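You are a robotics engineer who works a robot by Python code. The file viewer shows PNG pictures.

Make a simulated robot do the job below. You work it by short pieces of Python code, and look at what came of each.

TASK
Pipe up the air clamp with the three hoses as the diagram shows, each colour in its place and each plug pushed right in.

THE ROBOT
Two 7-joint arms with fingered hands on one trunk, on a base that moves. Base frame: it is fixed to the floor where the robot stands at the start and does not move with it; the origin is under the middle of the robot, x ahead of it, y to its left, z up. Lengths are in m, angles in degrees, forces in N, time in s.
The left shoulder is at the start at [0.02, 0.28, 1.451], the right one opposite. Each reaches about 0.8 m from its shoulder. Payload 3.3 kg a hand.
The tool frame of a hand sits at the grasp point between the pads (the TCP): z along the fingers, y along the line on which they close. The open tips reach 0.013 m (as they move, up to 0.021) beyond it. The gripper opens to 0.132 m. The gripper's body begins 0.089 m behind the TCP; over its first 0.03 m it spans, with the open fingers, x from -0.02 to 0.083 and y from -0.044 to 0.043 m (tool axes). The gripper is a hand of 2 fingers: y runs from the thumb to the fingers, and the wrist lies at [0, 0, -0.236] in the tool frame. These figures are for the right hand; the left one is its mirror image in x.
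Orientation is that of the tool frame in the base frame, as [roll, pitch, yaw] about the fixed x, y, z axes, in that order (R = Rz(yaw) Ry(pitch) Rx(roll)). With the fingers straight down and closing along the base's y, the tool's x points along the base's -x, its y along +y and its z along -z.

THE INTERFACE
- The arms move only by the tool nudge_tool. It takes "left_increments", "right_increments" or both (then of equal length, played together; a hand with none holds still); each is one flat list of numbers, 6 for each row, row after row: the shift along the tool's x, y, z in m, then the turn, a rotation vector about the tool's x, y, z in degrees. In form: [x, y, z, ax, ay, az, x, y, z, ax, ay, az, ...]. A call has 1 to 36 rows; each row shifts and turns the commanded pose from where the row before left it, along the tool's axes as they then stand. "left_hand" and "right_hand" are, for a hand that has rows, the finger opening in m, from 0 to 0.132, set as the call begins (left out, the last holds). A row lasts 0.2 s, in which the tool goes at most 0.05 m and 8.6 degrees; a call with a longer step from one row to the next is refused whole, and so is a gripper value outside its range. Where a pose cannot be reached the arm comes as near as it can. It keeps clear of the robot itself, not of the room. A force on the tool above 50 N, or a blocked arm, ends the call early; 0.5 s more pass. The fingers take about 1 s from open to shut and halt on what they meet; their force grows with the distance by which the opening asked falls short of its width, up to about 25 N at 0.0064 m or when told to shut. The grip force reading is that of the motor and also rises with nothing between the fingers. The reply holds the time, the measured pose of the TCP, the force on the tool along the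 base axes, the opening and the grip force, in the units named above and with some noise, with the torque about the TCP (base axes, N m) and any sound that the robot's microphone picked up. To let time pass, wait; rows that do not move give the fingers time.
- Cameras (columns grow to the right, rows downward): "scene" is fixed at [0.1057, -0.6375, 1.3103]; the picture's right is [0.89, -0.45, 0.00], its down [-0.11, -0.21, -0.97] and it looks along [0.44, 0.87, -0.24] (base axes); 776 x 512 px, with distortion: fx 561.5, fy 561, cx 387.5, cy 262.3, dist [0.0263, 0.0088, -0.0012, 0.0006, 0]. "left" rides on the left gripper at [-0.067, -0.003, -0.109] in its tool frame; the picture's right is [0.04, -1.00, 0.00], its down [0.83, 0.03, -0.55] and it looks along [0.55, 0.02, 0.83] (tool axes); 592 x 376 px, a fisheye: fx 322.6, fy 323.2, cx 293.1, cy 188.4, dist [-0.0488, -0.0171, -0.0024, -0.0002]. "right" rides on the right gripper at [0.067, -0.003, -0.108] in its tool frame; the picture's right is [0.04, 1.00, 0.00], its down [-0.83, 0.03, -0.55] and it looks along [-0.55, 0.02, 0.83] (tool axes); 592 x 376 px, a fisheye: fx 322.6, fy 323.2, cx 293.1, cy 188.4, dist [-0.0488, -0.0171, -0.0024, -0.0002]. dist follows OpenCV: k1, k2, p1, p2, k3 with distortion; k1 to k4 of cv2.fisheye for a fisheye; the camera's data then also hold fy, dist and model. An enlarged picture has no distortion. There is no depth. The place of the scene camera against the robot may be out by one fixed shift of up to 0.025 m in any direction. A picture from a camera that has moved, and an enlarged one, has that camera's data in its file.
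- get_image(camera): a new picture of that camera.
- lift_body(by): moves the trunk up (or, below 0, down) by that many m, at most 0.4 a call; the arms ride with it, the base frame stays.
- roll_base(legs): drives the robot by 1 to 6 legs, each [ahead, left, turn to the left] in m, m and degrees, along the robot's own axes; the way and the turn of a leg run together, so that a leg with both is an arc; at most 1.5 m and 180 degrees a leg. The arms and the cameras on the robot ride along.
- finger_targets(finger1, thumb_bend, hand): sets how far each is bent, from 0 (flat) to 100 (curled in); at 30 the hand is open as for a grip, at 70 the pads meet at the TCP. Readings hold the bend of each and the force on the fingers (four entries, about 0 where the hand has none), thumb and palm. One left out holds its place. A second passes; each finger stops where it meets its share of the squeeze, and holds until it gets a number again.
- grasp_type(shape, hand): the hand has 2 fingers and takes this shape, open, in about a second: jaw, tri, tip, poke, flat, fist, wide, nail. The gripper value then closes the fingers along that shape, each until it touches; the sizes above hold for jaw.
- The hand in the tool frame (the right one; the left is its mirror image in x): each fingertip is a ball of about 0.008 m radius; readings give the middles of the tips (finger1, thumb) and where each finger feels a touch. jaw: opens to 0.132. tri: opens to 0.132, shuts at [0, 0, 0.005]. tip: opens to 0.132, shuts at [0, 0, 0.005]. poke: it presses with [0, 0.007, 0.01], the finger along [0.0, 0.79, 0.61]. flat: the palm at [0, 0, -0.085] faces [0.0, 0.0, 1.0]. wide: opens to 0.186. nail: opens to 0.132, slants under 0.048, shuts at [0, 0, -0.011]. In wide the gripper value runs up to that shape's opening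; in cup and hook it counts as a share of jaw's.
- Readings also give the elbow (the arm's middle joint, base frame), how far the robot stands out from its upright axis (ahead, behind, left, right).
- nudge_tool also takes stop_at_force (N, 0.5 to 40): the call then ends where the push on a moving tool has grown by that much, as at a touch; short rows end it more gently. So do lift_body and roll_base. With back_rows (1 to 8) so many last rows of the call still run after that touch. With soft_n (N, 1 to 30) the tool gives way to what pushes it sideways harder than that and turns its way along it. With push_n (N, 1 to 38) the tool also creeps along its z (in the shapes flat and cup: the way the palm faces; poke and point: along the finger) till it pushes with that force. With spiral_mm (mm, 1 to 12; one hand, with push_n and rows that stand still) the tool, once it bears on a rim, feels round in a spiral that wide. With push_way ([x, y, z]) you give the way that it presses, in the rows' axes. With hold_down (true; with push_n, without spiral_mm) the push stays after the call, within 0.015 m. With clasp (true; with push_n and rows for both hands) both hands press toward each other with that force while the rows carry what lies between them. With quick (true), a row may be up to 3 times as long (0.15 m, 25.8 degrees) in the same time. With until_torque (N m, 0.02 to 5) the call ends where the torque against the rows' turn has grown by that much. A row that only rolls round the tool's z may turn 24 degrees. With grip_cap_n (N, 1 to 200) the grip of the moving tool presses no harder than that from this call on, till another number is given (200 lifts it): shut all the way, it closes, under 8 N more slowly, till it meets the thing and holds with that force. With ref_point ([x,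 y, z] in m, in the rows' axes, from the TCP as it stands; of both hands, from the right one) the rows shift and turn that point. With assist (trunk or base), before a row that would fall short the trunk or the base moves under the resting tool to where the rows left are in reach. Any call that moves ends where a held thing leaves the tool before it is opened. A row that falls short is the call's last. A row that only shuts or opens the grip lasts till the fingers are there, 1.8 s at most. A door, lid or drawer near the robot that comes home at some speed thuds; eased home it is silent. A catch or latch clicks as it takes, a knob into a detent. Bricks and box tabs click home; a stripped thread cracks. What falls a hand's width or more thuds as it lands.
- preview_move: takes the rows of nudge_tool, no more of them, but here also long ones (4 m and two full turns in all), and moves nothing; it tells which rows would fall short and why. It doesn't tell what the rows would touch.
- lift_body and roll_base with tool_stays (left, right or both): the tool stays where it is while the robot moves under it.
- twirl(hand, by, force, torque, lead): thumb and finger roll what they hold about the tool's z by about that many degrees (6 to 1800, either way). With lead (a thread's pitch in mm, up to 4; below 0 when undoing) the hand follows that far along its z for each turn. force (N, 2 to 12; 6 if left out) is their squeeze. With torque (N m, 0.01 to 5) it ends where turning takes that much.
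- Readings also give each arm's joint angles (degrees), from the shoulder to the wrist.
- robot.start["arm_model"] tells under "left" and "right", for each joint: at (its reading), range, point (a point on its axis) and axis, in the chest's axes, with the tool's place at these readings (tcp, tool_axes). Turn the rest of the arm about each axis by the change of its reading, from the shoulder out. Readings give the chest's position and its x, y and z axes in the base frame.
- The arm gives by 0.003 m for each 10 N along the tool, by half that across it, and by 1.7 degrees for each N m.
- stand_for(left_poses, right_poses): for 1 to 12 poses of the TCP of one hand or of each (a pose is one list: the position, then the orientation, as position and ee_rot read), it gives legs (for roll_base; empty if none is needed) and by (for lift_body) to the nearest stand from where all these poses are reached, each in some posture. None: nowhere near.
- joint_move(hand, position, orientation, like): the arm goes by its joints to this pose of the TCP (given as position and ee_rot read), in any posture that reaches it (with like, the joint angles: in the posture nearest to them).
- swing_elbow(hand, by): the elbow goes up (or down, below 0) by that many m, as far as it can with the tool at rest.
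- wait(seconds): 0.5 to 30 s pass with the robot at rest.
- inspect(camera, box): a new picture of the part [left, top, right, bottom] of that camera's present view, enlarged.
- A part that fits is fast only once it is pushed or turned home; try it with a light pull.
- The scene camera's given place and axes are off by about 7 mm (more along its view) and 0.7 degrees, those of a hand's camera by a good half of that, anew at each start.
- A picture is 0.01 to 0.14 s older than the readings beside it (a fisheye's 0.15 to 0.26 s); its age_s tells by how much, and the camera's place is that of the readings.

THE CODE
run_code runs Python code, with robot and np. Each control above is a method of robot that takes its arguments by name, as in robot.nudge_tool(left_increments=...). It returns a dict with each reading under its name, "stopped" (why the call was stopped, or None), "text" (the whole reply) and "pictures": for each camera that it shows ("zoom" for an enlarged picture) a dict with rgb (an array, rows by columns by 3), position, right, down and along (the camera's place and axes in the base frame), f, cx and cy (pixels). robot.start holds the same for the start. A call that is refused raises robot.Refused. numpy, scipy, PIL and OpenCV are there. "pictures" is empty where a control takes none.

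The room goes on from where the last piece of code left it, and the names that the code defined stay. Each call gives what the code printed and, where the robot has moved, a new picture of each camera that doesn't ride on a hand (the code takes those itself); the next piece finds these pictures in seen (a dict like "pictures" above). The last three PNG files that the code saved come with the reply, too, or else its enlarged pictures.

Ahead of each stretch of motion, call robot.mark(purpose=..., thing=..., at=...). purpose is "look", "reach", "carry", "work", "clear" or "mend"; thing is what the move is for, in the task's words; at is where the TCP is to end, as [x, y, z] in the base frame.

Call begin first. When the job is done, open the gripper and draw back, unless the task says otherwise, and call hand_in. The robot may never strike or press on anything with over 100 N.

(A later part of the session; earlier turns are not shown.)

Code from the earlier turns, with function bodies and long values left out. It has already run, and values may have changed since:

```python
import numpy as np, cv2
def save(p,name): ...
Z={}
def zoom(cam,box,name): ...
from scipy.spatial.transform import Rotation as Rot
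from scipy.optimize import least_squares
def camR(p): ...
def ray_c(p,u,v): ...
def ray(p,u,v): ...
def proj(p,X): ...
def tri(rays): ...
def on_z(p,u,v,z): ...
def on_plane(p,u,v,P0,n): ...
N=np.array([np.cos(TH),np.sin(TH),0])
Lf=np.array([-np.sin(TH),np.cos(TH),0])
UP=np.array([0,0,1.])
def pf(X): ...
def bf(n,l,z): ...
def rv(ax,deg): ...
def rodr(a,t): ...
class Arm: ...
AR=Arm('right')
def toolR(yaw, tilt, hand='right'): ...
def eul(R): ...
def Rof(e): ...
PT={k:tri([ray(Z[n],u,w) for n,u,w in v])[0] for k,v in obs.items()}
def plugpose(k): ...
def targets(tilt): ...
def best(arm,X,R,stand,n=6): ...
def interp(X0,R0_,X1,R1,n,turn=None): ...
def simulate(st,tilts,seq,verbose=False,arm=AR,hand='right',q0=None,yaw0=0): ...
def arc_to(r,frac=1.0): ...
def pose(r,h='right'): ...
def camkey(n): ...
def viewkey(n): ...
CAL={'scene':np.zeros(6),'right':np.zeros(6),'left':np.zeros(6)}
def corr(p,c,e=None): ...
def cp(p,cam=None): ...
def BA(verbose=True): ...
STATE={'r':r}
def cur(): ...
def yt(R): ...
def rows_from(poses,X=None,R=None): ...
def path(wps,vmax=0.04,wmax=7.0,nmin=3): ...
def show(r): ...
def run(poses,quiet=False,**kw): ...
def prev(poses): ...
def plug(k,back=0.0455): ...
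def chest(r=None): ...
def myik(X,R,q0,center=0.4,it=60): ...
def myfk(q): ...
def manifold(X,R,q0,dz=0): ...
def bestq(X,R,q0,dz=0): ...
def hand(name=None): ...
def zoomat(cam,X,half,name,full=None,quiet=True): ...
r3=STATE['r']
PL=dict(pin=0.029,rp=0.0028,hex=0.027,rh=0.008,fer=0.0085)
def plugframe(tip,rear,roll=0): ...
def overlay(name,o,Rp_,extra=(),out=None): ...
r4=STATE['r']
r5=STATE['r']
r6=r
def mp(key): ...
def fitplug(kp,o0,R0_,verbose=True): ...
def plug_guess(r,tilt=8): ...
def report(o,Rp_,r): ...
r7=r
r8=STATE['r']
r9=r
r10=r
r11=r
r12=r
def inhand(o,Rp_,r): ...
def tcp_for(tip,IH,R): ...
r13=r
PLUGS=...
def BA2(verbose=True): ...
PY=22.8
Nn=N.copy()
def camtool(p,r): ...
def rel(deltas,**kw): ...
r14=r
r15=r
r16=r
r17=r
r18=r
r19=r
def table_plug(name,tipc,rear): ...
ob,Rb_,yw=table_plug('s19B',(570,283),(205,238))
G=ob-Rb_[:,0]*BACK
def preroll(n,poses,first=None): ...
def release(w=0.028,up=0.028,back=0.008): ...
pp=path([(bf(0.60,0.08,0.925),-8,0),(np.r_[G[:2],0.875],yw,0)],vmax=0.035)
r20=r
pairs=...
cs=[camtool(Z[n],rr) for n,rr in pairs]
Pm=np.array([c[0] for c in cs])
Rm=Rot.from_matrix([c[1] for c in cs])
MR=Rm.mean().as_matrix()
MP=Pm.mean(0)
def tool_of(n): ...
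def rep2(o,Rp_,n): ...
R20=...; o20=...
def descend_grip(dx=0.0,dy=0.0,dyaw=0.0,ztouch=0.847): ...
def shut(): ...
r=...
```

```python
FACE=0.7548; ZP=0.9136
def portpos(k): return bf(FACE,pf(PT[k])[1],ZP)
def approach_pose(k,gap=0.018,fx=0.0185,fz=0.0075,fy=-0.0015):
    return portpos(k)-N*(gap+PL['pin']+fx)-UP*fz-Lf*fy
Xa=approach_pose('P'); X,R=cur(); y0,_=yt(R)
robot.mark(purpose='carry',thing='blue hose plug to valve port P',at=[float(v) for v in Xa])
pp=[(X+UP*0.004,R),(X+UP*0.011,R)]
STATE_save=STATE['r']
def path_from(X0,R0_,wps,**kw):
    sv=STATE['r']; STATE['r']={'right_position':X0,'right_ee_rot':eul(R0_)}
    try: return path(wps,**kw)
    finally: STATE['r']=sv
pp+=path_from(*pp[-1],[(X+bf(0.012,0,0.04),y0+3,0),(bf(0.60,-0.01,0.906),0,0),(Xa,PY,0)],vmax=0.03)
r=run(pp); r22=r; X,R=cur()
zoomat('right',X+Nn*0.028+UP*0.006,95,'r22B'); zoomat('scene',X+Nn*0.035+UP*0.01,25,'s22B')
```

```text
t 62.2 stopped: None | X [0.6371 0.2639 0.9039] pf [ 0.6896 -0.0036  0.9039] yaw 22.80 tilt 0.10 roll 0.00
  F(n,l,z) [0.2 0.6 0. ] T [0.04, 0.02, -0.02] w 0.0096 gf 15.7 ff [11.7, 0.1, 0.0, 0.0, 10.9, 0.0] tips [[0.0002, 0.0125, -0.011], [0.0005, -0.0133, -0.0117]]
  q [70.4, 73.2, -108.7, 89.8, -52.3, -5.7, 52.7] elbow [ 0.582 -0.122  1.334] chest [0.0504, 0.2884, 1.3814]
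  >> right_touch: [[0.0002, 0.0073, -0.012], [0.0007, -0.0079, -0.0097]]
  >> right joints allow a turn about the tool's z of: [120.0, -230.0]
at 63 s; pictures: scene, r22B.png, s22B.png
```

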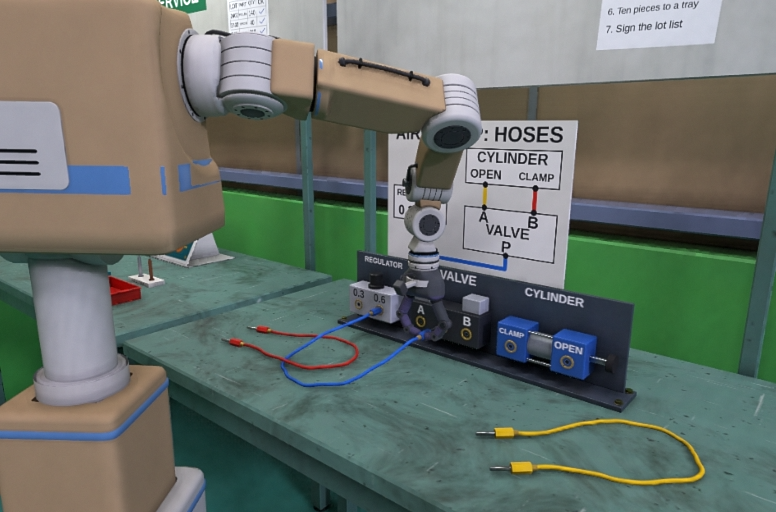

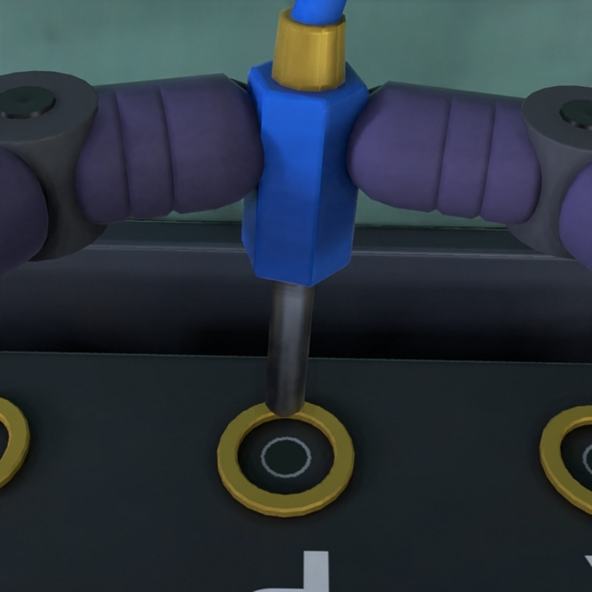

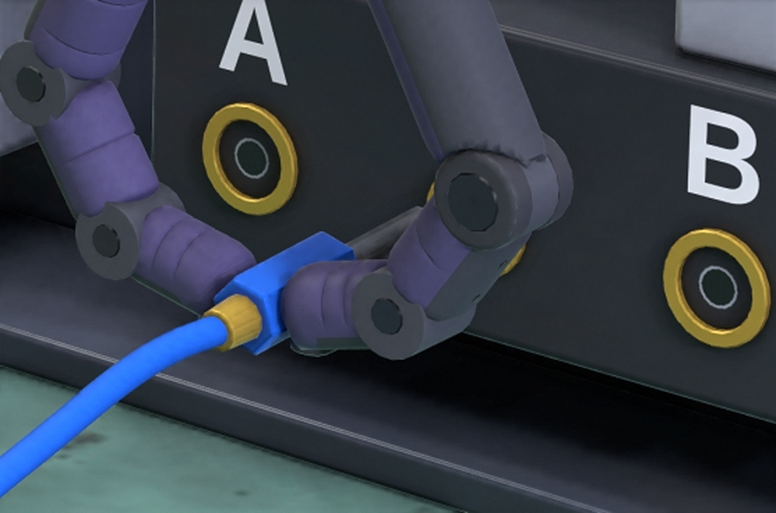

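```python
def align(kp,ports,hn,target):
    """kp: {view:{key:(u,v)}}, ports: {name:(u,v)} in hand view hn. plug pose in the frame of the ports"""
    Xt,Rt=tool_of(hn); R0_=Rt@np.diag([-1,1,-1.]); o0=Xt+Rt@np.array([-0.0185,-0.001,-0.008])
    def f(x,lab=None):
        Rr=R0_@Rot.from_rotvec(x[3:6]).as_matrix(); out=[]
        def add(n,uv,X,s,tag):
            oo,Rc=corr(Z[n],CAL[camkey(n)],x[6:] if n[0]=='r' else None); y=Rc.T@(X-oo); e=y-ray_c(Z[n],*uv)*np.linalg.norm(y); out.extend(e/s)
            if lab is not None: lab.append((n,tag,round(float(np.linalg.norm(e))*1000,2)))
        for n,d in kp.items():
            for k,uv in d.items():
                if k in PT: add(n,uv,portpos(k),0.0002,k)
                else: add(n,uv,o0+x[:3]+Rr@mp(k),(0.0002 if k in('tipc',) else 0.00035) if n[0]=='r' else 0.0005,k)
        for k,uv in ports.items(): add(hn,uv,portpos(k),0.0002,k)
        return np.r_[out,x[6:9]/0.0012,x[9:]/0.002,x[3]/0.5]
    s=least_squares(f,np.zeros(12),x_scale=0.001,loss='soft_l1',f_scale=2); x=s.x; lab=[]; f(x,lab)
    o=o0+x[:3]; Rr=R0_@Rot.from_rotvec(x[3:6]).as_matrix(); d=Rr[:,0]
    print([l for l in lab if l[2]>0.5],'cam corr',(x[6:9]*1000).round(1))
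    yaw=np.degrees(np.arctan2(d[1],d[0])); pit=np.degrees(np.arcsin(d[2]))
    tip=o+d*PL['pin']; print('tip-port (n,l,z) mm',(pf(tip-portpos(target))*1000).round(1),'front',(pf(o-portpos(target))*1000).round(1),'yaw err %.2f pitch %.2f roll %.1f'%(yaw-PY,pit,np.degrees(np.arcsin(Rr[2,1]))))
    # tool pose in the same frame
    oo,Rc=corr(Z[hn],x[6:]); Rtool=Rc@MR.T; Xtool=oo-Rtool@MP
    print('front in tool',(Rtool.T@(o-Xtool)*1000).round(1))
    return dict(o=o,R=Rr,X=Xtool,Rt=Rtool,target=target)
A22=align({'r22B':{'F60':(311,285),'F120':(255,276),'F0':(351,264),'F180':(243,234),'R0':(368,95),'R180':(249,70),'R60':(327,105),'R120':(263,93),'tipc':(286,396),'rear':(314,18)},
 's22B':{'rear':(218,329),'R240':(254,354),'R60':(237,275),'F60':(322,232),'F120':(353,250)}},{'P':(286,457)},'r22B','P')
overlay('s22B',A22['o'],A22['R'],[portpos(k) for k in 'APB'])
```

```text
[('r22B', 'F180', 1.04), ('r22B', 'R0', 0.72)] cam corr [ 0.3 -0.1  0.6]
tip-port (n,l,z) mm [-18.1  -0.3   5.1] front [-48.3   0.7   3.1] yaw err -2.07 pitch 3.72 roll 15.2
front in tool [-17.6  -1.  -12.5]
at 63 s; pictures: ov_s22B.png
```

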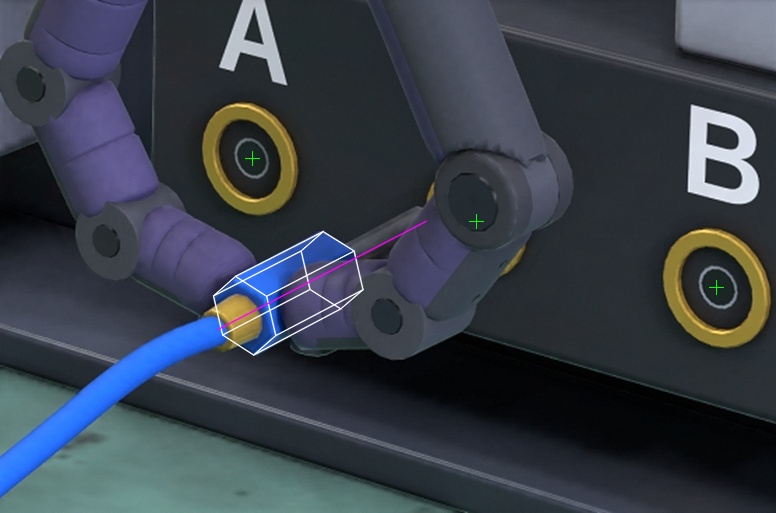

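```python
pA=cp(Z['sA'])
print('valve top front',pf(on_plane(pA,370,222,bf(FACE,0,0),N)))
zt_=pf(on_plane(pA,370,222,bf(FACE,0,0),N))[2]
for uv in [(387,214),(461,233),(617,270),(700,293),(745,273)]: print('sol base',pf(on_z(pA,*uv,zt_)))
nb=pf(on_z(pA,700,293,zt_))[0]
for uv in [(388,157),(462,173),(619,207),(702,226)]: print('sol top',pf(on_plane(pA,*uv,bf(nb,0,0),N)))
zoomat('scene',cur()[0]+UP*0.07,60,'s22H')
```

```text
valve top front [0.7548 0.0781 0.9548]
sol base [0.769  0.0796 0.9548]
sol base [0.7683 0.0385 0.9548]
sol base [ 0.7701 -0.0403  0.9548]
sol base [ 0.7675 -0.0819  0.9548]
sol base [ 0.8017 -0.0827  0.9548]
sol top [0.7675 0.0784 0.9817]
sol top [0.7675 0.0382 0.9822]
sol top [ 0.7675 -0.0418  0.9832]
sol top [ 0.7675 -0.0814  0.9832]
at 63 s; pictures: s22H.png
```

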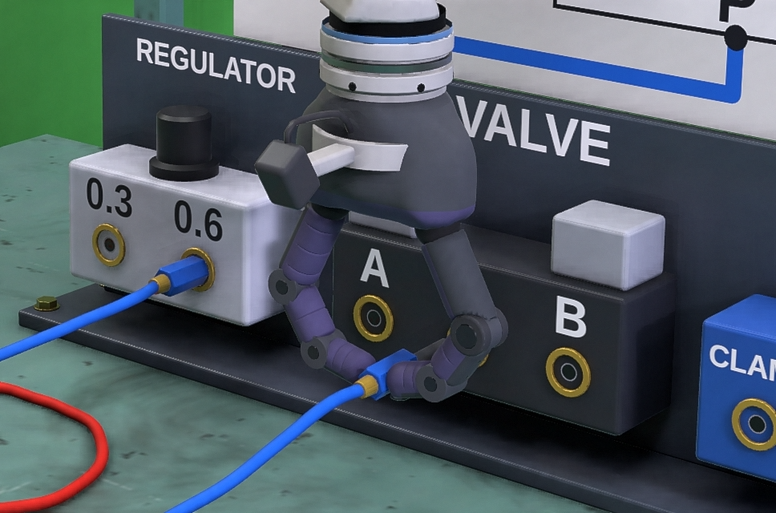

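```python
def feed(A,pitch_gain=0.8,stop=6,depth=0.024,**kw):
    o,Rr,X,Rt=A['o'],A['R'],A['X'],A['Rt']; d=Rr[:,0]; tip=o+d*PL['pin']; P=portpos(A['target'])
    yaw=np.degrees(np.arctan2(d[1],d[0])); pit=np.degrees(np.arcsin(d[2]))
    dR=Rot.from_matrix(rv(Lf,pit*pitch_gain)@rv(UP,PY-yaw)).as_rotvec()
    e=pf(tip-P); n0=e[0]; poses=[]
    k=3; n1=max(n0,-0.005)
    for i in range(1,k+1):
        s=[0.35,0.75,1.0][i-1]; t=P+bf(n0+(n1-n0)*i/k,e[1]*(1-s),e[2]*(1-s)); Q=Rot.from_rotvec(dR*s).as_matrix()
        poses.append((t+Q@(X-tip),Q@Rt))
    Xe,Re=poses[-1]; n=n1; resid=np.radians(pit*(1-pitch_gain))*0.047
    while n<depth: n+=0.003; poses.append((Xe+N*(n-n1)+UP*resid*np.clip(n/0.03,0,1),Re))
    robot.mark(purpose='work',thing='push plug into port '+A['target'],at=[float(v) for v in cur()[0]+Xe-X+N*(0.03-n1)])
    r=robot.nudge_tool(right_increments=rows_from(poses,X,Rt),stop_at_force=stop,**kw); STATE['r']=r; show(r); return r
def look(tag,half=80,fwd=0.015):
    X,R=cur(); zoomat('right',X+N*fwd+UP*0.010,half,'r%sB'%tag); zoomat('scene',X+N*fwd+UP*0.01,25,'s%sB'%tag)
r=feed(A22); r23=r; look('23')
```

```text
t 65.5 stopped: stopped in row 12 (right hand): the force on the tool changed by as much as was asked; the commanded pose now lies on the row's line, as far along as the tool got | X [0.6661 0.2766 0.9004] pf [ 0.7212 -0.0031  0.9004] yaw 24.60 tilt -3.00 roll 0.00
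  F(n,l,z) [-0.2  1.1  0.1] T [0.0, -0.01, -0.04] w 0.0096 gf 16.1 ff [12.2, 0.0, 0.0, 0.0, 11.5, 0.1] tips [[0.0001, 0.0119, -0.0105], [-0.0003, -0.0136, -0.0124]]
  q [71.1, 66.7, -108.6, 74.2, -55.2, 4.1, 44.4] elbow [ 0.596 -0.093  1.328] chest [0.0503, 0.2885, 1.3814]
  >> right_touch: [[-0.0002, 0.0065, -0.0118], [-0.0001, -0.0082, -0.0108]]
  >> right joints allow a turn about the tool's z of: [140.0, -230.0]
  >> stopped in row 12 (right hand): the force on the tool changed by as much as was asked; the commanded pose now lies on the row's line, as far along as the tool got
at 65 s; pictures: scene, r23B.png, s23B.png
```

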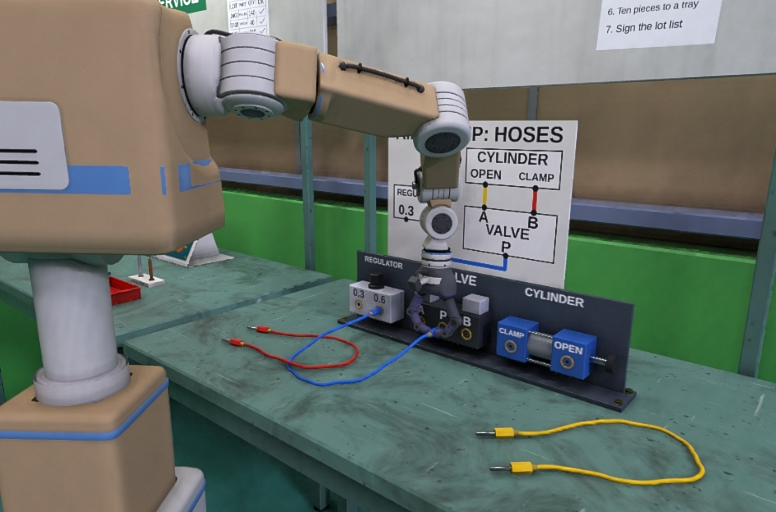

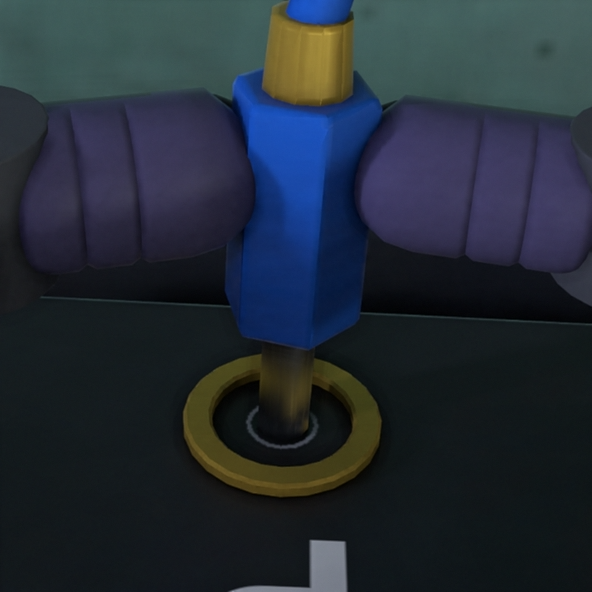

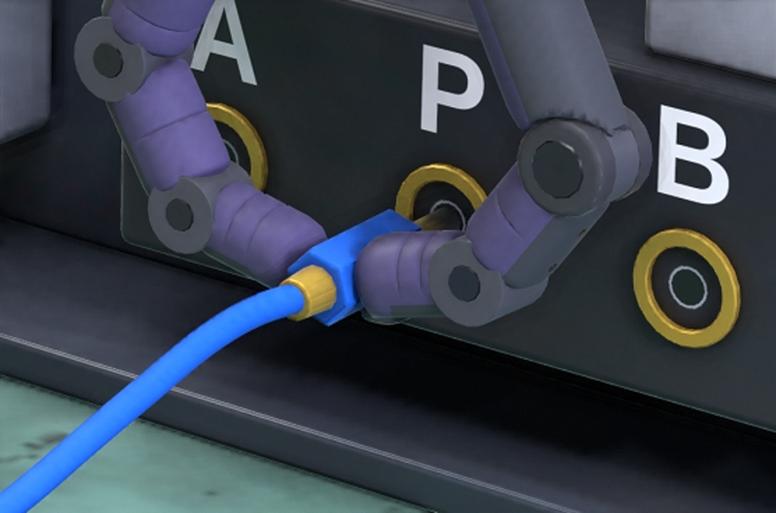

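```python
r=rel([(0.002,0,0)]*15,stop_at_force=24,grip_cap_n=25); r24=r; look('24',fwd=0.008)
```

```text
t 68.9 stopped: None | X [0.6847 0.2824 0.9011] pf [ 0.7406 -0.005   0.9011] yaw 24.91 tilt -3.40 roll -0.20
  F(n,l,z) [-21.8   0.7   0.4] T [0.1, -0.23, -0.03] w 0.0082 gf 25.2 ff [22.7, 0.0, 0.0, 0.0, 22.1, 0.1] tips [[0.0002, 0.0111, -0.0107], [0.0, -0.0133, -0.0129]]
  q [71.4, 61.9, -109.4, 63.3, -56.5, 9.2, 40.0] elbow [ 0.603 -0.072  1.322] chest [0.0452, 0.2886, 1.3811]
  >> right_touch: [[0.0, 0.0071, -0.0113], [0.0005, -0.0067, -0.0126]]
  >> right joints allow a turn about the tool's z of: [150.0, -220.0]
  >> heard: snap
at 69 s; pictures: scene, r24B.png, s24B.png
```

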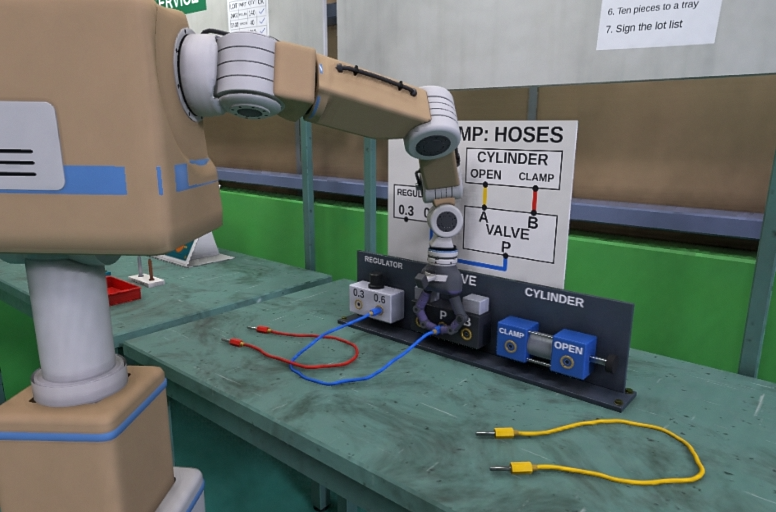

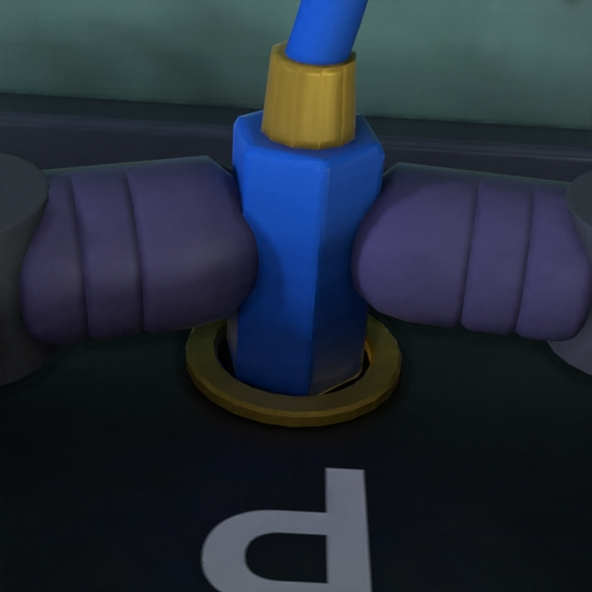

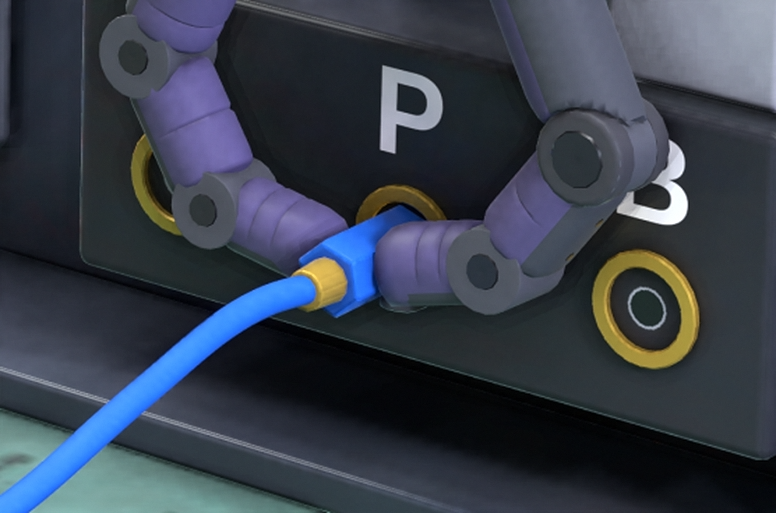

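```python
robot.mark(purpose='work',thing='light pull on blue plug in port P',at=[float(v) for v in cur()[0]-N*0.002])
r=rel([(-0.004,0,0),(-0.005,0,0),(-0.0035,0,0),(-0.001,0,0),(0,0,0),(0,0,0)]); r25=r
X,R=cur(); zoomat('right',X+N*0.008+UP*0.010,80,'r25B')
zoom('scene',[205,290,445,400],'s25R'); zoom('scene',[210,308,295,364],'s25R2')
```

```text
t 70.1 stopped: None | X [0.683  0.2817 0.902 ] pf [ 0.7388 -0.005   0.902 ] yaw 24.71 tilt -2.90 roll -0.20
  F(n,l,z) [ 4.6 -2.5  0.3] T [-0.04, 0.06, -0.03] w 0.0087 gf 24.5 ff [21.6, 0.0, 0.0, 0.0, 24.0, 0.0] tips [[0.0002, 0.0111, -0.0107], [0.0, -0.0133, -0.0129]]
  q [71.4, 64.0, -108.5, 67.5, -56.2, 6.9, 41.5] elbow [ 0.603 -0.084  1.325] chest [0.0499, 0.2905, 1.38]
  >> left_mean force: [-0.08, 0.52, -0.08]
  >> right_mean force: [3.21, -0.88, 0.41]
  >> right_touch: [[0.0001, 0.007, -0.0116], [-0.001, -0.0079, -0.0115]]
  >> right joints allow a turn about the tool's z of: [140.0, -230.0]
s25R {'position': array([ 0.1057, -0.6375,  1.3103]), 'right': array([ 0.8935, -0.4491,  0.    ]), 'down': array([-0.1077, -0.2142, -0.9708]), 'along': array([ 0.436 ,  0.8674, -0.2397]), 'f': 1818.9, 'cx': 589.7, 'cy': -11.5, 'age_s': 0.039, 'rgb': (513, 776, 3)}
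s25R2 {'position': array([ 0.1057, -0.6375,  1.3103]), 'right': array([ 0.8935, -0.4491,  0.    ]), 'down': array([-0.1077, -0.2142, -0.9708]), 'along': array([ 0.436 ,  0.8674, -0.2397]), 'f': 5142.5, 'cx': 1622.5, 'cy': -418.6, 'age_s': 0.039, 'rgb': (513, 776, 3)}
at 70 s; pictures: scene, r25B.png, s25R.png, s25R2.png
```

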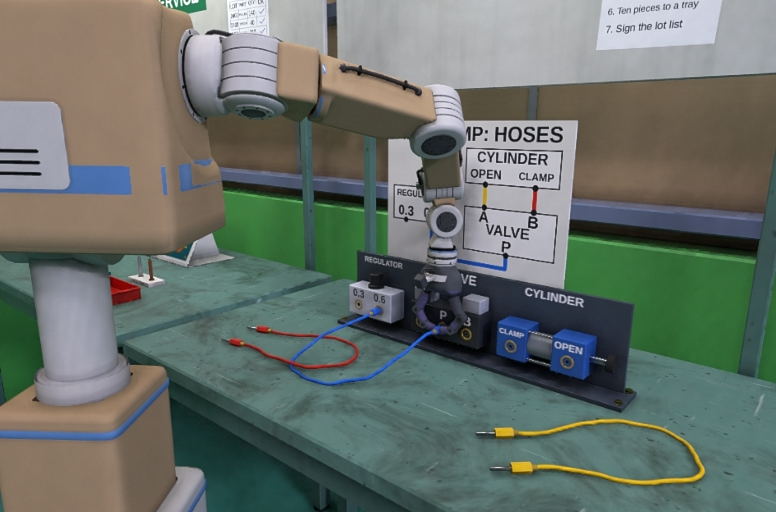

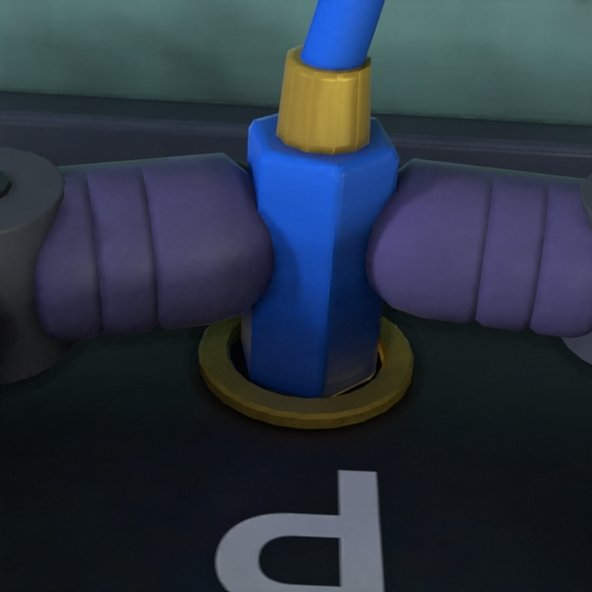

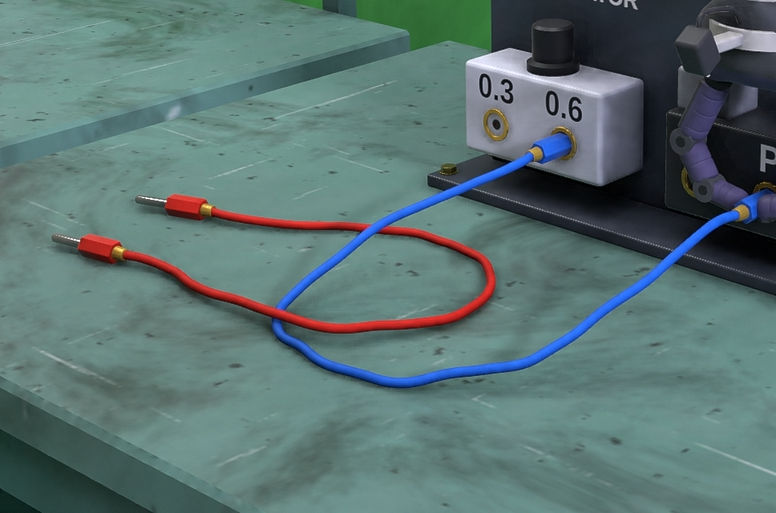

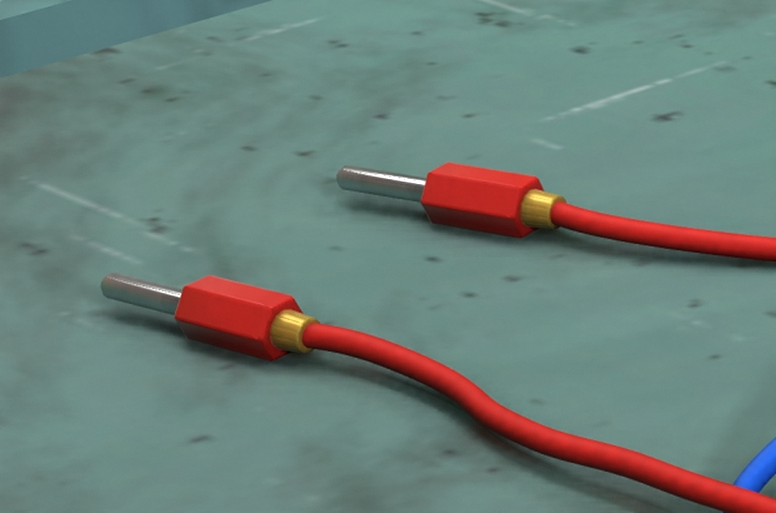

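```python
or1,Rr1,yr1=table_plug('s25R2',(112,287),(310,335))
or2,Rr2,yr2=table_plug('s25R2',(347,178),(559,213))
def fromPT(k):
    a,b=PT[k+'tip'],PT[k+'rear']; d=(a-b); d[2]=0; d/=np.linalg.norm(d); o=a-d*PL['pin']; return o,rv(UP,np.degrees(np.arctan2(d[1],d[0]))),np.degrees(np.arctan2(d[1],d[0]))
oy1,Ry1,yy1=fromPT('y1'); oy2,Ry2,yy2=fromPT('y2')
TG={'r1':(or1-Rr1[:,0]*0.018,yr1),'r2':(or2-Rr2[:,0]*0.018,yr2),'y1':(oy1-Ry1[:,0]*0.018,yy1),'y2':(oy2-Ry2[:,0]*0.018,yy2)}
for k in TG: TG[k][0][2]=0.846
for k in ['B','CL','OP','A']: TG[k]=(portpos(k)-N*0.010-UP*0.011,PY)
qc=np.array(STATE['r']['right_joint angles'])
for dz in (0,-0.05,-0.10):
    print('dz',dz)
    for k,(Xk,yk) in TG.items():
        c_,Rc_=chest(); q=qc.copy(); Xc,Rcur=cur()
        for s in np.linspace(0,1,7)[1:]:
            q,e=AR.ik(Rc_.T@(Xc+(Xk-Xc)*s-c_-UP*dz),Rc_.T@toolR(PY+(yk-PY)*s,0),q,it=20,center=0.3)
        print('  ',k,q.round(0),round(e,4),round(AR.margin(q)))
```

```text
len 0.0627 (want 0.0625) front [0.3196 0.5436 0.8585] [0.5053 0.3772 0.8585] yaw 124.5
len 0.0638 (want 0.0625) front [0.3906 0.5948 0.8585] [0.5906 0.3969 0.8585] yaw 130.5
dz 0
   r1 [  61.    6. -100.   65.  -66.  -20.   -8.] 0.0 18
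   r2 [  63.   -3. -100.   28.  -63.   -6.  -39.] 0.0 20
   y1 [-20.  84. -92.  70.  23.  13. -91.] 0.0 46
   y2 [ -5.  88. -85.  78.   0.  10. -96.] 0.0 59
   B [ 54.  71. -84.  64. -60.   1.  30.] 0.0 24
   CL [ 47.  74. -82.  49. -56.  12.  15.] 0.0 28
   OP [  44.   66. -124.   16.  -20.   54.   34.] 0.0 14
   A [ 63.  59. -90.  67. -63.  -4.  45.] 0.0 21
dz -0.05
   r1 [  72.    8. -108.   78.  -67.  -13.    6.] 0.0 17
   r2 [  72.    5. -104.   50.  -67.   -4.  -24.] 0.0 17
   y1 [-18.  93. -98.  80.  27.  11. -91.] 0.0 48
   y2 [ -1.  98. -89.  88.   1.  10. -96.] 0.0 49
   B [ 65.  76. -89.  73. -66.   1.  34.] 0.0 18
   CL [ 56.  82. -84.  59. -63.   9.  17.] 0.0 21
   OP [  60.   72. -118.   22.  -49.   45.    7.] 0.0 20
   A [ 75.  63. -97.  76. -68.  -2.  50.] 0.0 16
dz -0.1
   r1 [  83.    9. -112.   88.  -67.   -7.   15.] 0.0 17
   r2 [  82.    8. -110.   63.  -68.    1.  -13.] 0.0 16
   y1 [  -7.  103. -109.   89.   27.   13.  -95.] 0.0 38
   y2 [ 10. 108. -95.  96.  -4.  11. -99.] 0.0 39
   B [ 79.  80. -95.  78. -74.   1.  35.] 0.0 10
   CL [ 68.  86. -85.  64. -73.   6.  16.] 0.0 11
   OP [  76.   76. -120.   23.  -66.   37.   -7.] 0.0 18
   A [  88.   66. -105.   83.  -73.    1.   54.] 0.0 11
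at 70 s; pictures: none, as the robot has not moved
```

```python
release(back=0.012)
G,yw=TG['r1']
robot.mark(purpose='reach',thing='red hose plug',at=[float(v) for v in G])
pp=path([(bf(0.62,0.16,0.935),70,0),(np.r_[G[:2],0.875],yw,0)],vmax=0.04)
pv=robot.preview_move(right_increments=rows_from(pp))['text']; print(pv)
if 'every row' in pv:
    r=run(pp); r26=r
    zoomat('right',G+UP*0.012+Rr1[:,0]*0.008,80,'r26B'); zoomat('scene',G+UP*0.02,25,'s26B')
```

```text
t 71.5 stopped: None | X [0.6728 0.279  0.9306] pf [ 0.7283 -0.0035  0.9306] yaw 24.71 tilt -2.90 roll -0.10
  F(n,l,z) [-0.4  0.7 -0.8] T [0.04, -0.02, 0.03] w 0.0282 gf 0.0 ff [0.0, 0.1, 0.1, 0.0, 0.0, 0.0] tips [[0.0003, 0.0213, -0.0109], [0.0003, -0.0228, -0.0107]]
  q [75.2, 68.8, -106.7, 76.0, -61.0, 3.8, 43.5] elbow [ 0.597 -0.101  1.34 ] chest [0.0503, 0.2883, 1.3802]
  >> right joints allow a turn about the tool's z of: [130.0, -220.0]
every row is in reach
right fingertips at the last pose, as now bent (base frame): [[0.311, 0.514, 0.887], [0.348, 0.54, 0.887]]
t 75.9 stopped: None | X [0.3285 0.5268 0.8763] pf [0.507  0.3583 0.8763] yaw 124.70 tilt 0.50 roll 0.20
  F(n,l,z) [ 0.4 -0.9 -0.9] T [0.0, 0.01, -0.02] w 0.0285 gf 0.1 ff [0.1, 0.1, 0.0, 0.0, 0.0, 0.1] tips [[0.0003, 0.0213, -0.0109], [0.0005, -0.0219, -0.0112]]
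  q [72.5, 7.4, -113.7, 78.0, -60.6, -11.9, 6.2] elbow [0.567 0.194 1.284] chest [0.0477, 0.2911, 1.3797]
  >> right joints allow a turn about the tool's z of: [180.0, -200.0]
at 76 s; pictures: scene, r26B.png, s26B.png
```

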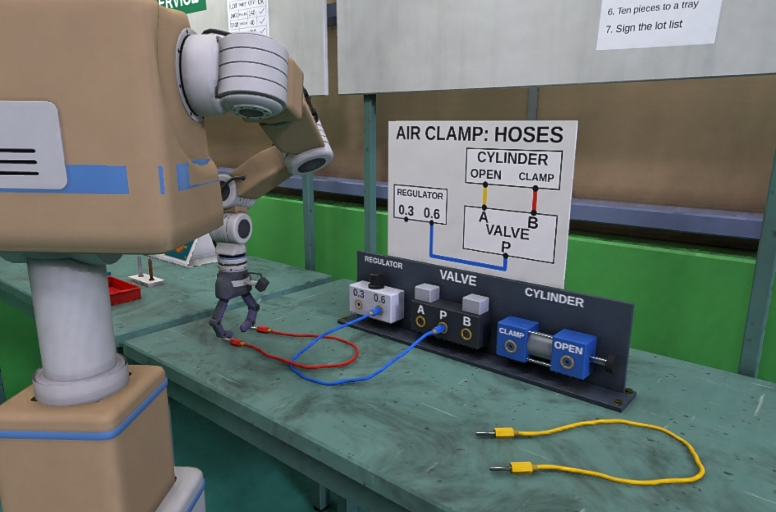

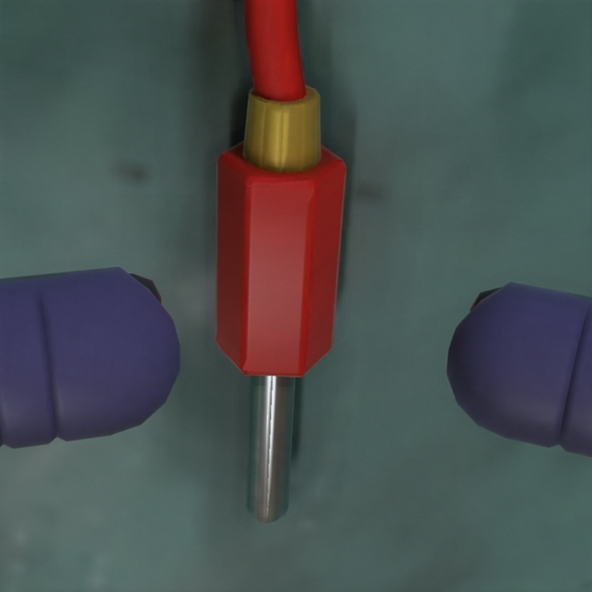

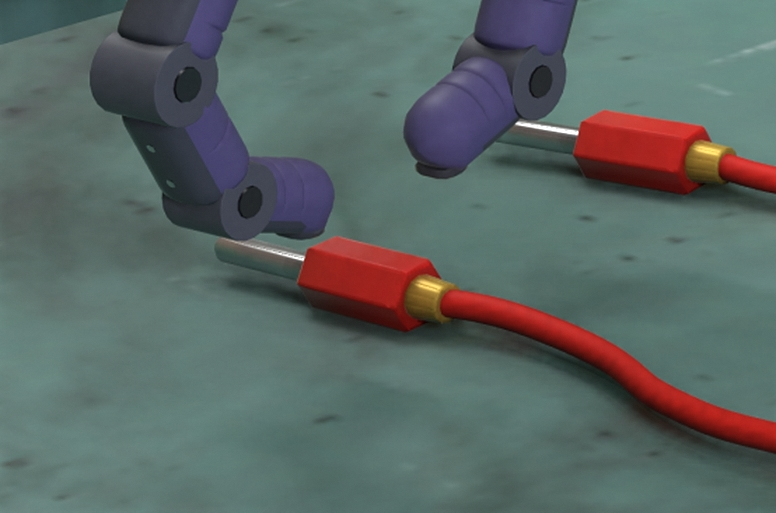

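```python
def hover_fit(n,kp):
    Xt,Rt=tool_of(n); o,Rq=fitplug({n:kp},Xt+Rt@np.array([-0.018,0,0.018]),Rt@np.diag([-1,1,-1.]),verbose=False)
    f=Rt.T@(o-Xt); d=Rt.T@Rq[:,0]; g=f-d*0.018
    print('front in tool',(f*1000).round(1),'grip pt',(g*1000).round(1),'yaw in tool %.2f'%np.degrees(np.arctan2(d[1],-d[0])),'pitch %.1f'%np.degrees(np.arcsin(Rq[2,0])),'z',o[2].round(4))
    return g,np.degrees(np.arctan2(d[1],-d[0]))
hover_fit('r20B',{'F60':(316,389),'F120':(257,387),'F0':(345,358),'F180':(229,354),'R0':(359,179),'R180':(230,177),'R60':(326,200),'R120':(261,199),'tipc':(281,512),'rear':(297,108)})
g,dy_=hover_fit('r26B',{'F60':(304,377),'F120':(244,375),'F0':(333,345),'F180':(216,341),'R0':(347,163),'R180':(218,156),'R60':(315,183),'R120':(249,180),'tipc':(268,502),'rear':(282,95)})
```

```text
front in tool [-18.3   1.2  17.2] grip pt [-0.3  1.2 16.9] yaw in tool 0.04 pitch -0.9 z 0.8585
front in tool [-16.   -3.7  17.4] grip pt [ 2.  -3.4 17.2] yaw in tool -1.07 pitch -0.4 z 0.8572
at 76 s; pictures: none, as the robot has not moved
```

```python
def pick(g,dyaw):
    r=descend_grip(dx=-g[0]-0.0005,dy=g[1]-0.0007,dyaw=dyaw)
    if r['stopped'] and cur()[0][2]<0.852: r=shut()
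    return r
r=pick(g,dy_); r27=r; X,R=cur()
zoomat('right',X+UP*0.012-R[:,0]*0.008,85,'r27B'); zoomat('scene',X+UP*0.02,25,'s27B')
```

```text
t 78.4 stopped: stopped in row 10 (right hand): the force on the tool changed by as much as was asked; the commanded pose now lies on the row's line, as far along as the tool got | X [0.3335 0.5279 0.8464] pf [0.512  0.3574 0.8464] yaw 123.70 tilt -0.10 roll 0.00
  F(n,l,z) [ 0.4 -0.1  0.8] T [0.05, 0.01, 0.0] w 0.0281 gf 0.1 ff [1.2, 0.0, 0.0, 0.0, 0.3, 0.0] tips [[0.0003, 0.0213, -0.0109], [0.0005, -0.0219, -0.0112]]
  q [69.0, 5.6, -115.5, 70.5, -57.5, -11.3, 2.6] elbow [0.556 0.195 1.264] chest [0.0476, 0.2912, 1.3797]
  >> right_touch: [[-0.001, 0.017, -0.003], -]
  >> right joints allow a turn about the tool's z of: [330.0, -190.0]
  >> stopped in row 10 (right hand): the force on the tool changed by as much as was asked; the commanded pose now lies on the row's line, as far along as the tool got
t 80.3 stopped: None | X [0.334  0.5262 0.8466] pf [0.5118 0.3557 0.8466] yaw 123.70 tilt -0.10 roll -0.10
  F(n,l,z) [ 0.9 -0.   3.6] T [0.03, -0.01, -0.02] w 0.0108 gf 16.0 ff [12.0, 0.1, 0.0, 0.0, 16.6, 0.0] tips [[0.0003, 0.0106, -0.0134], [0.0004, -0.0147, -0.0121]]
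  q [68.8, 5.4, -115.5, 70.3, -57.4, -11.5, 2.6] elbow [0.553 0.194 1.268] chest [0.0476, 0.2909, 1.3798]
  >> left_mean force: [-0.04, 0.2, -0.1]
  >> right_mean force: [0.8, -0.08, 3.25]
  >> right_touch: [[0.0005, 0.0055, -0.0138], [0.0005, -0.0104, -0.0091]]
  >> right joints allow a turn about the tool's z of: [330.0, -190.0]
at 80 s; pictures: scene, r27B.png, s27B.png
```

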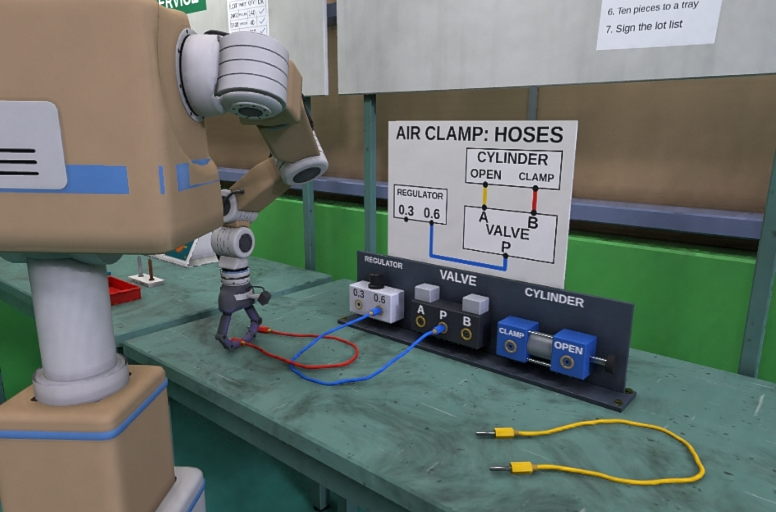

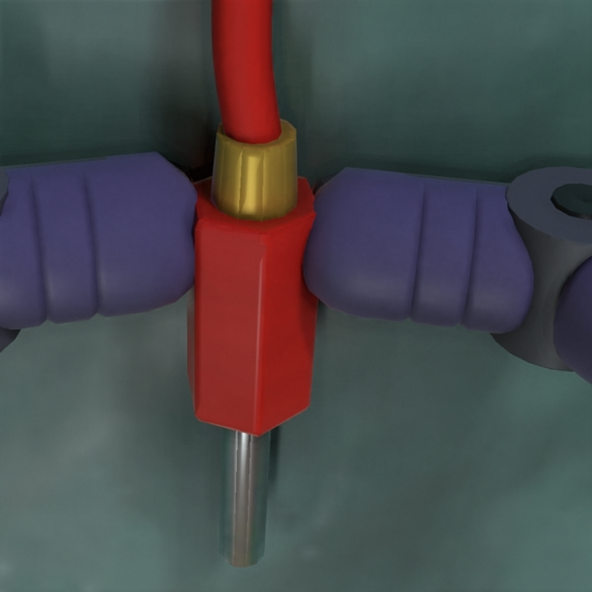

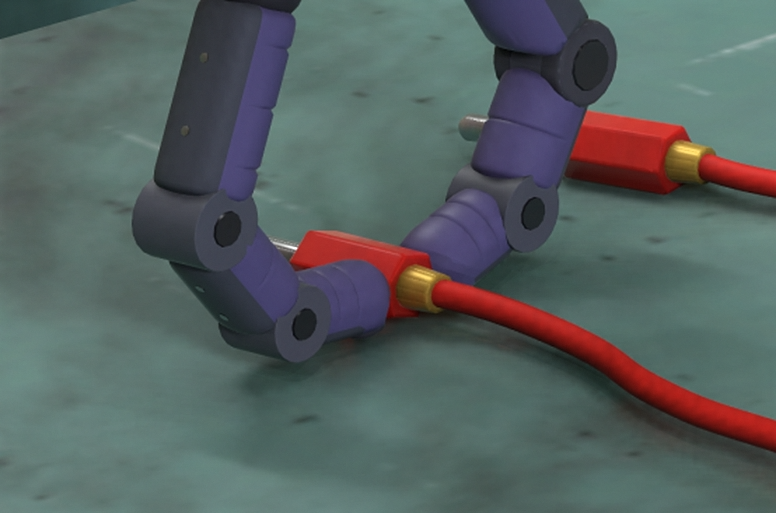

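```python
def carry(k,via,thing,fx=0.021,fz=0.0115,fy=-0.002,vmax=0.035,go=True):
    Xa=approach_pose(k,fx=fx,fz=fz,fy=fy); X,R=cur(); y0,_=yt(R)
    pp=[(X+UP*0.004,R),(X+UP*0.012,R)]
    pp+=path_from(*pp[-1],via+[(Xa,PY,0)],vmax=vmax)
    pv=robot.preview_move(right_increments=rows_from(pp))['text']; print(len(pp),pv)
    if go and 'every row' in pv:
        robot.mark(purpose='carry',thing=thing,at=[float(v) for v in Xa])
        return run(pp)
def look2(tag):
    X,R=cur(); zoomat('right',X+Nn*0.028+UP*0.008,95,'r%sB'%tag); zoomat('scene',X+Nn*0.035+UP*0.01,25,'s%sB'%tag)
X,R=cur()
r=carry('B',[(X+bf(0.003,-0.01,0.045),121,0),(bf(0.55,0.15,0.925),70,0),(bf(0.615,-0.04,0.92),28,0)],'red hose plug to valve port B')
if r: r28=r; look2('28')
```

```text
21 every row is in reach
right fingertips at the last pose, as now bent (base frame): [[0.65, 0.221, 0.914], [0.659, 0.197, 0.913]]
t 85.6 stopped: None | X [0.6524 0.2119 0.9016] pf [ 0.6835 -0.0575  0.9016] yaw 22.70 tilt 0.10 roll -0.10
  F(n,l,z) [ 0.9 -0.5  0.5] T [0.02, -0.03, -0.02] w 0.0089 gf 15.6 ff [12.5, 0.0, 0.0, 0.0, 12.3, 0.1] tips [[0.0002, 0.0102, -0.012], [0.0, -0.0145, -0.0125]]
  q [63.1, 80.0, -103.7, 88.2, -49.4, -3.6, 44.6] elbow [ 0.561 -0.152  1.34 ] chest [0.0502, 0.2893, 1.3806]
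  >> right_touch: [[0.0001, 0.0059, -0.013], [0.0003, -0.0076, -0.0122]]
  >> right joints allow a turn about the tool's z of: [130.0, -220.0]
at 86 s; pictures: scene, r28B.png, s28B.png
```

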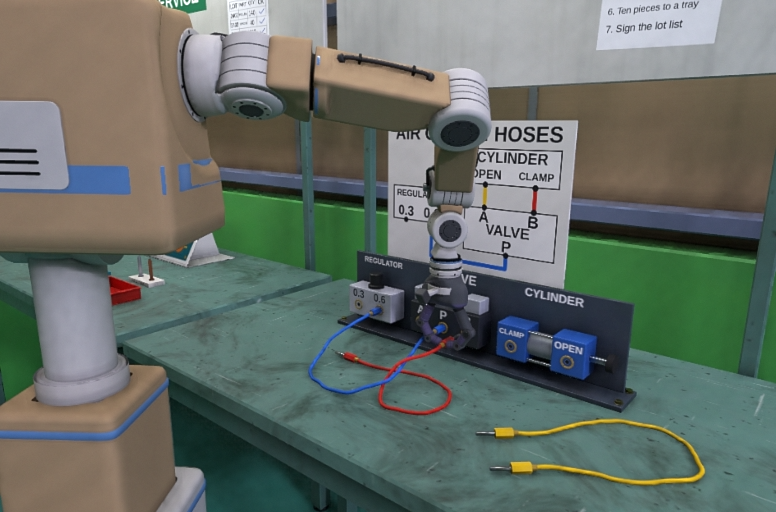

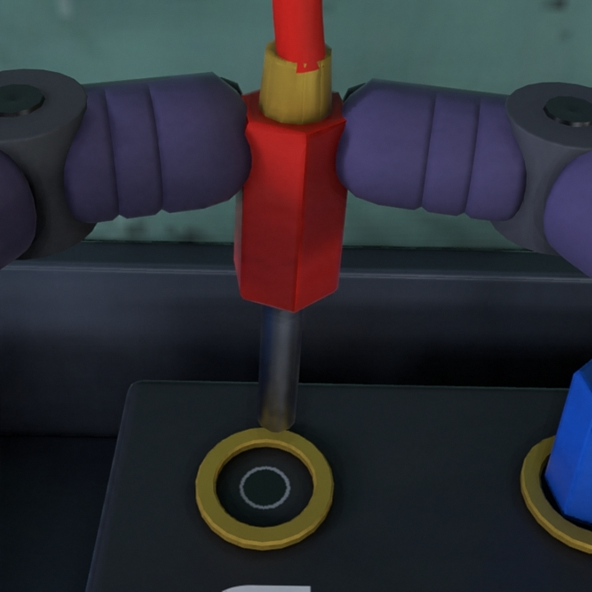

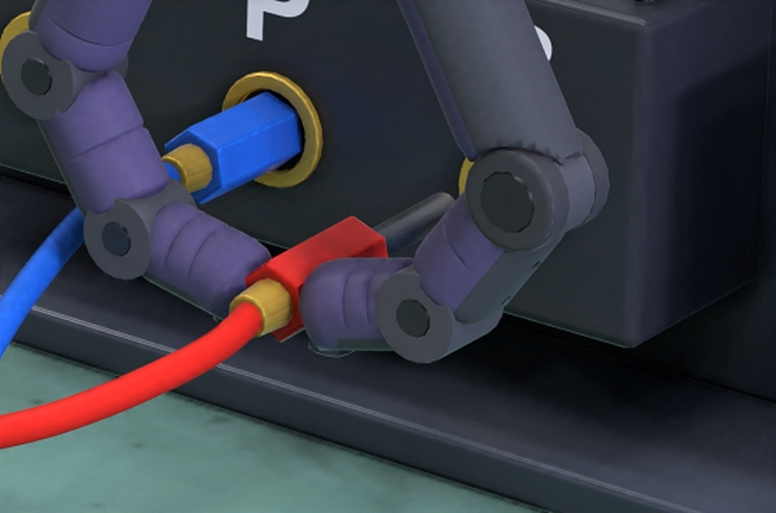

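```python
A28=align({'r28B':{'F60':(294,311),'F120':(240,294),'F0':(339,289),'R60':(305,134),'R120':(246,118),'R0':(345,113),'tipc':(277,412),'rear':(298,56)},
 's28B':{'rear':(245,316),'F60':(353,216),'F120':(386,238),'R240':(280,340)}},{'B':(265,487)},'r28B','B')
overlay('s28B',A28['o'],A28['R'],[portpos(k) for k in 'APB'])
zoom('scene',[295,300,475,420],'s28R'); hand('r28')
```

```text
[('r28B', 'R0', 1.2), ('r28B', 'rear', 1.36)] cam corr [ 0.2 -1.1  0.5]
tip-port (n,l,z) mm [-20.2   1.7   3.4] front [-50.4   2.3   1.9] yaw err -1.19 pitch 2.74 roll 20.2
front in tool [-20.2  -1.1 -14.7]
s28R {'position': array([ 0.1057, -0.6375,  1.3103]), 'right': array([ 0.8935, -0.4491,  0.    ]), 'down': array([-0.1077, -0.2142, -0.9708]), 'along': array([ 0.436 ,  0.8674, -0.2397]), 'f': 2402.6, 'cx': 398.8, 'cy': -161.6, 'age_s': 0.039, 'rgb': (513, 776, 3)}
at 86 s; pictures: ov_s28B.png, s28R.png, r28.png
```

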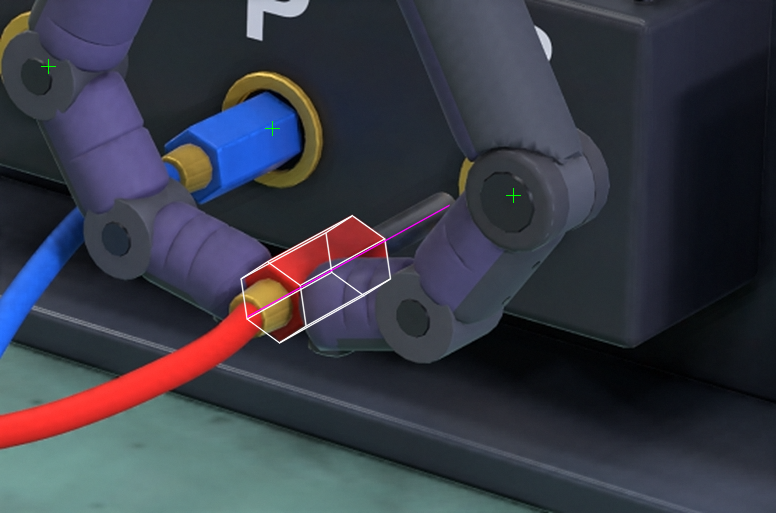

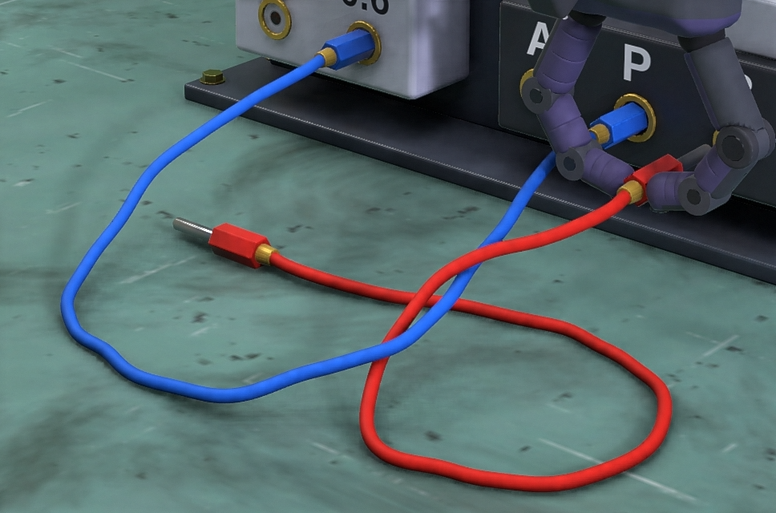

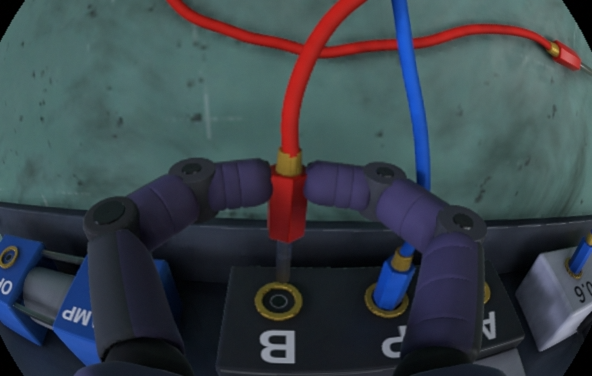

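```python
A28=align({'r28B':{'F60':(294,311),'F120':(240,294),'F0':(339,289),'R60':(305,132),'R120':(246,116),'tipc':(277,412),'rear':(298,49)},
 's28B':{'rear':(245,316),'F60':(353,216),'F120':(386,238),'R240':(280,340)}},{'B':(265,487)},'r28B','B')
r=feed(A28,pitch_gain=0.7); r29=r; look('29')
```

```text
[('r28B', 'R120', 0.51), ('r28B', 'rear', 0.62), ('s28B', 'R240', 0.53)] cam corr [ 0.2 -1.   0.9]
tip-port (n,l,z) mm [-20.1   1.6   3.4] front [-50.3   2.4   1.9] yaw err -1.40 pitch 2.75 roll 21.0
front in tool [-20.   -1.  -14.9]
t 88.4 stopped: stopped in row 12 (right hand): the force on the tool changed by as much as was asked; the commanded pose now lies on the row's line, as far along as the tool got | X [0.6851 0.2223 0.8997] pf [ 0.7177 -0.0606  0.8997] yaw 24.21 tilt -2.10 roll -0.20
  F(n,l,z) [ 3.5 -0.  -0.3] T [-0.01, 0.03, 0.0] w 0.0092 gf 15.8 ff [12.7, 0.0, 0.1, 0.1, 12.4, 0.0] tips [[-0.0005, 0.0108, -0.0111], [0.0007, -0.0139, -0.0126]]
  q [71.0, 73.8, -111.7, 74.6, -51.5, 5.8, 39.1] elbow [ 0.582 -0.127  1.335] chest [0.0503, 0.2892, 1.3798]
  >> right_touch: [[0.0003, 0.0065, -0.0119], [0.0, -0.0079, -0.0124]]
  >> right joints allow a turn about the tool's z of: [140.0, -220.0]
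  >> stopped in row 12 (right hand): the force on the tool changed by as much as was asked; the commanded pose now lies on the row's line, as far along as the tool got
at 88 s; pictures: scene, r29B.png, s29B.png
```

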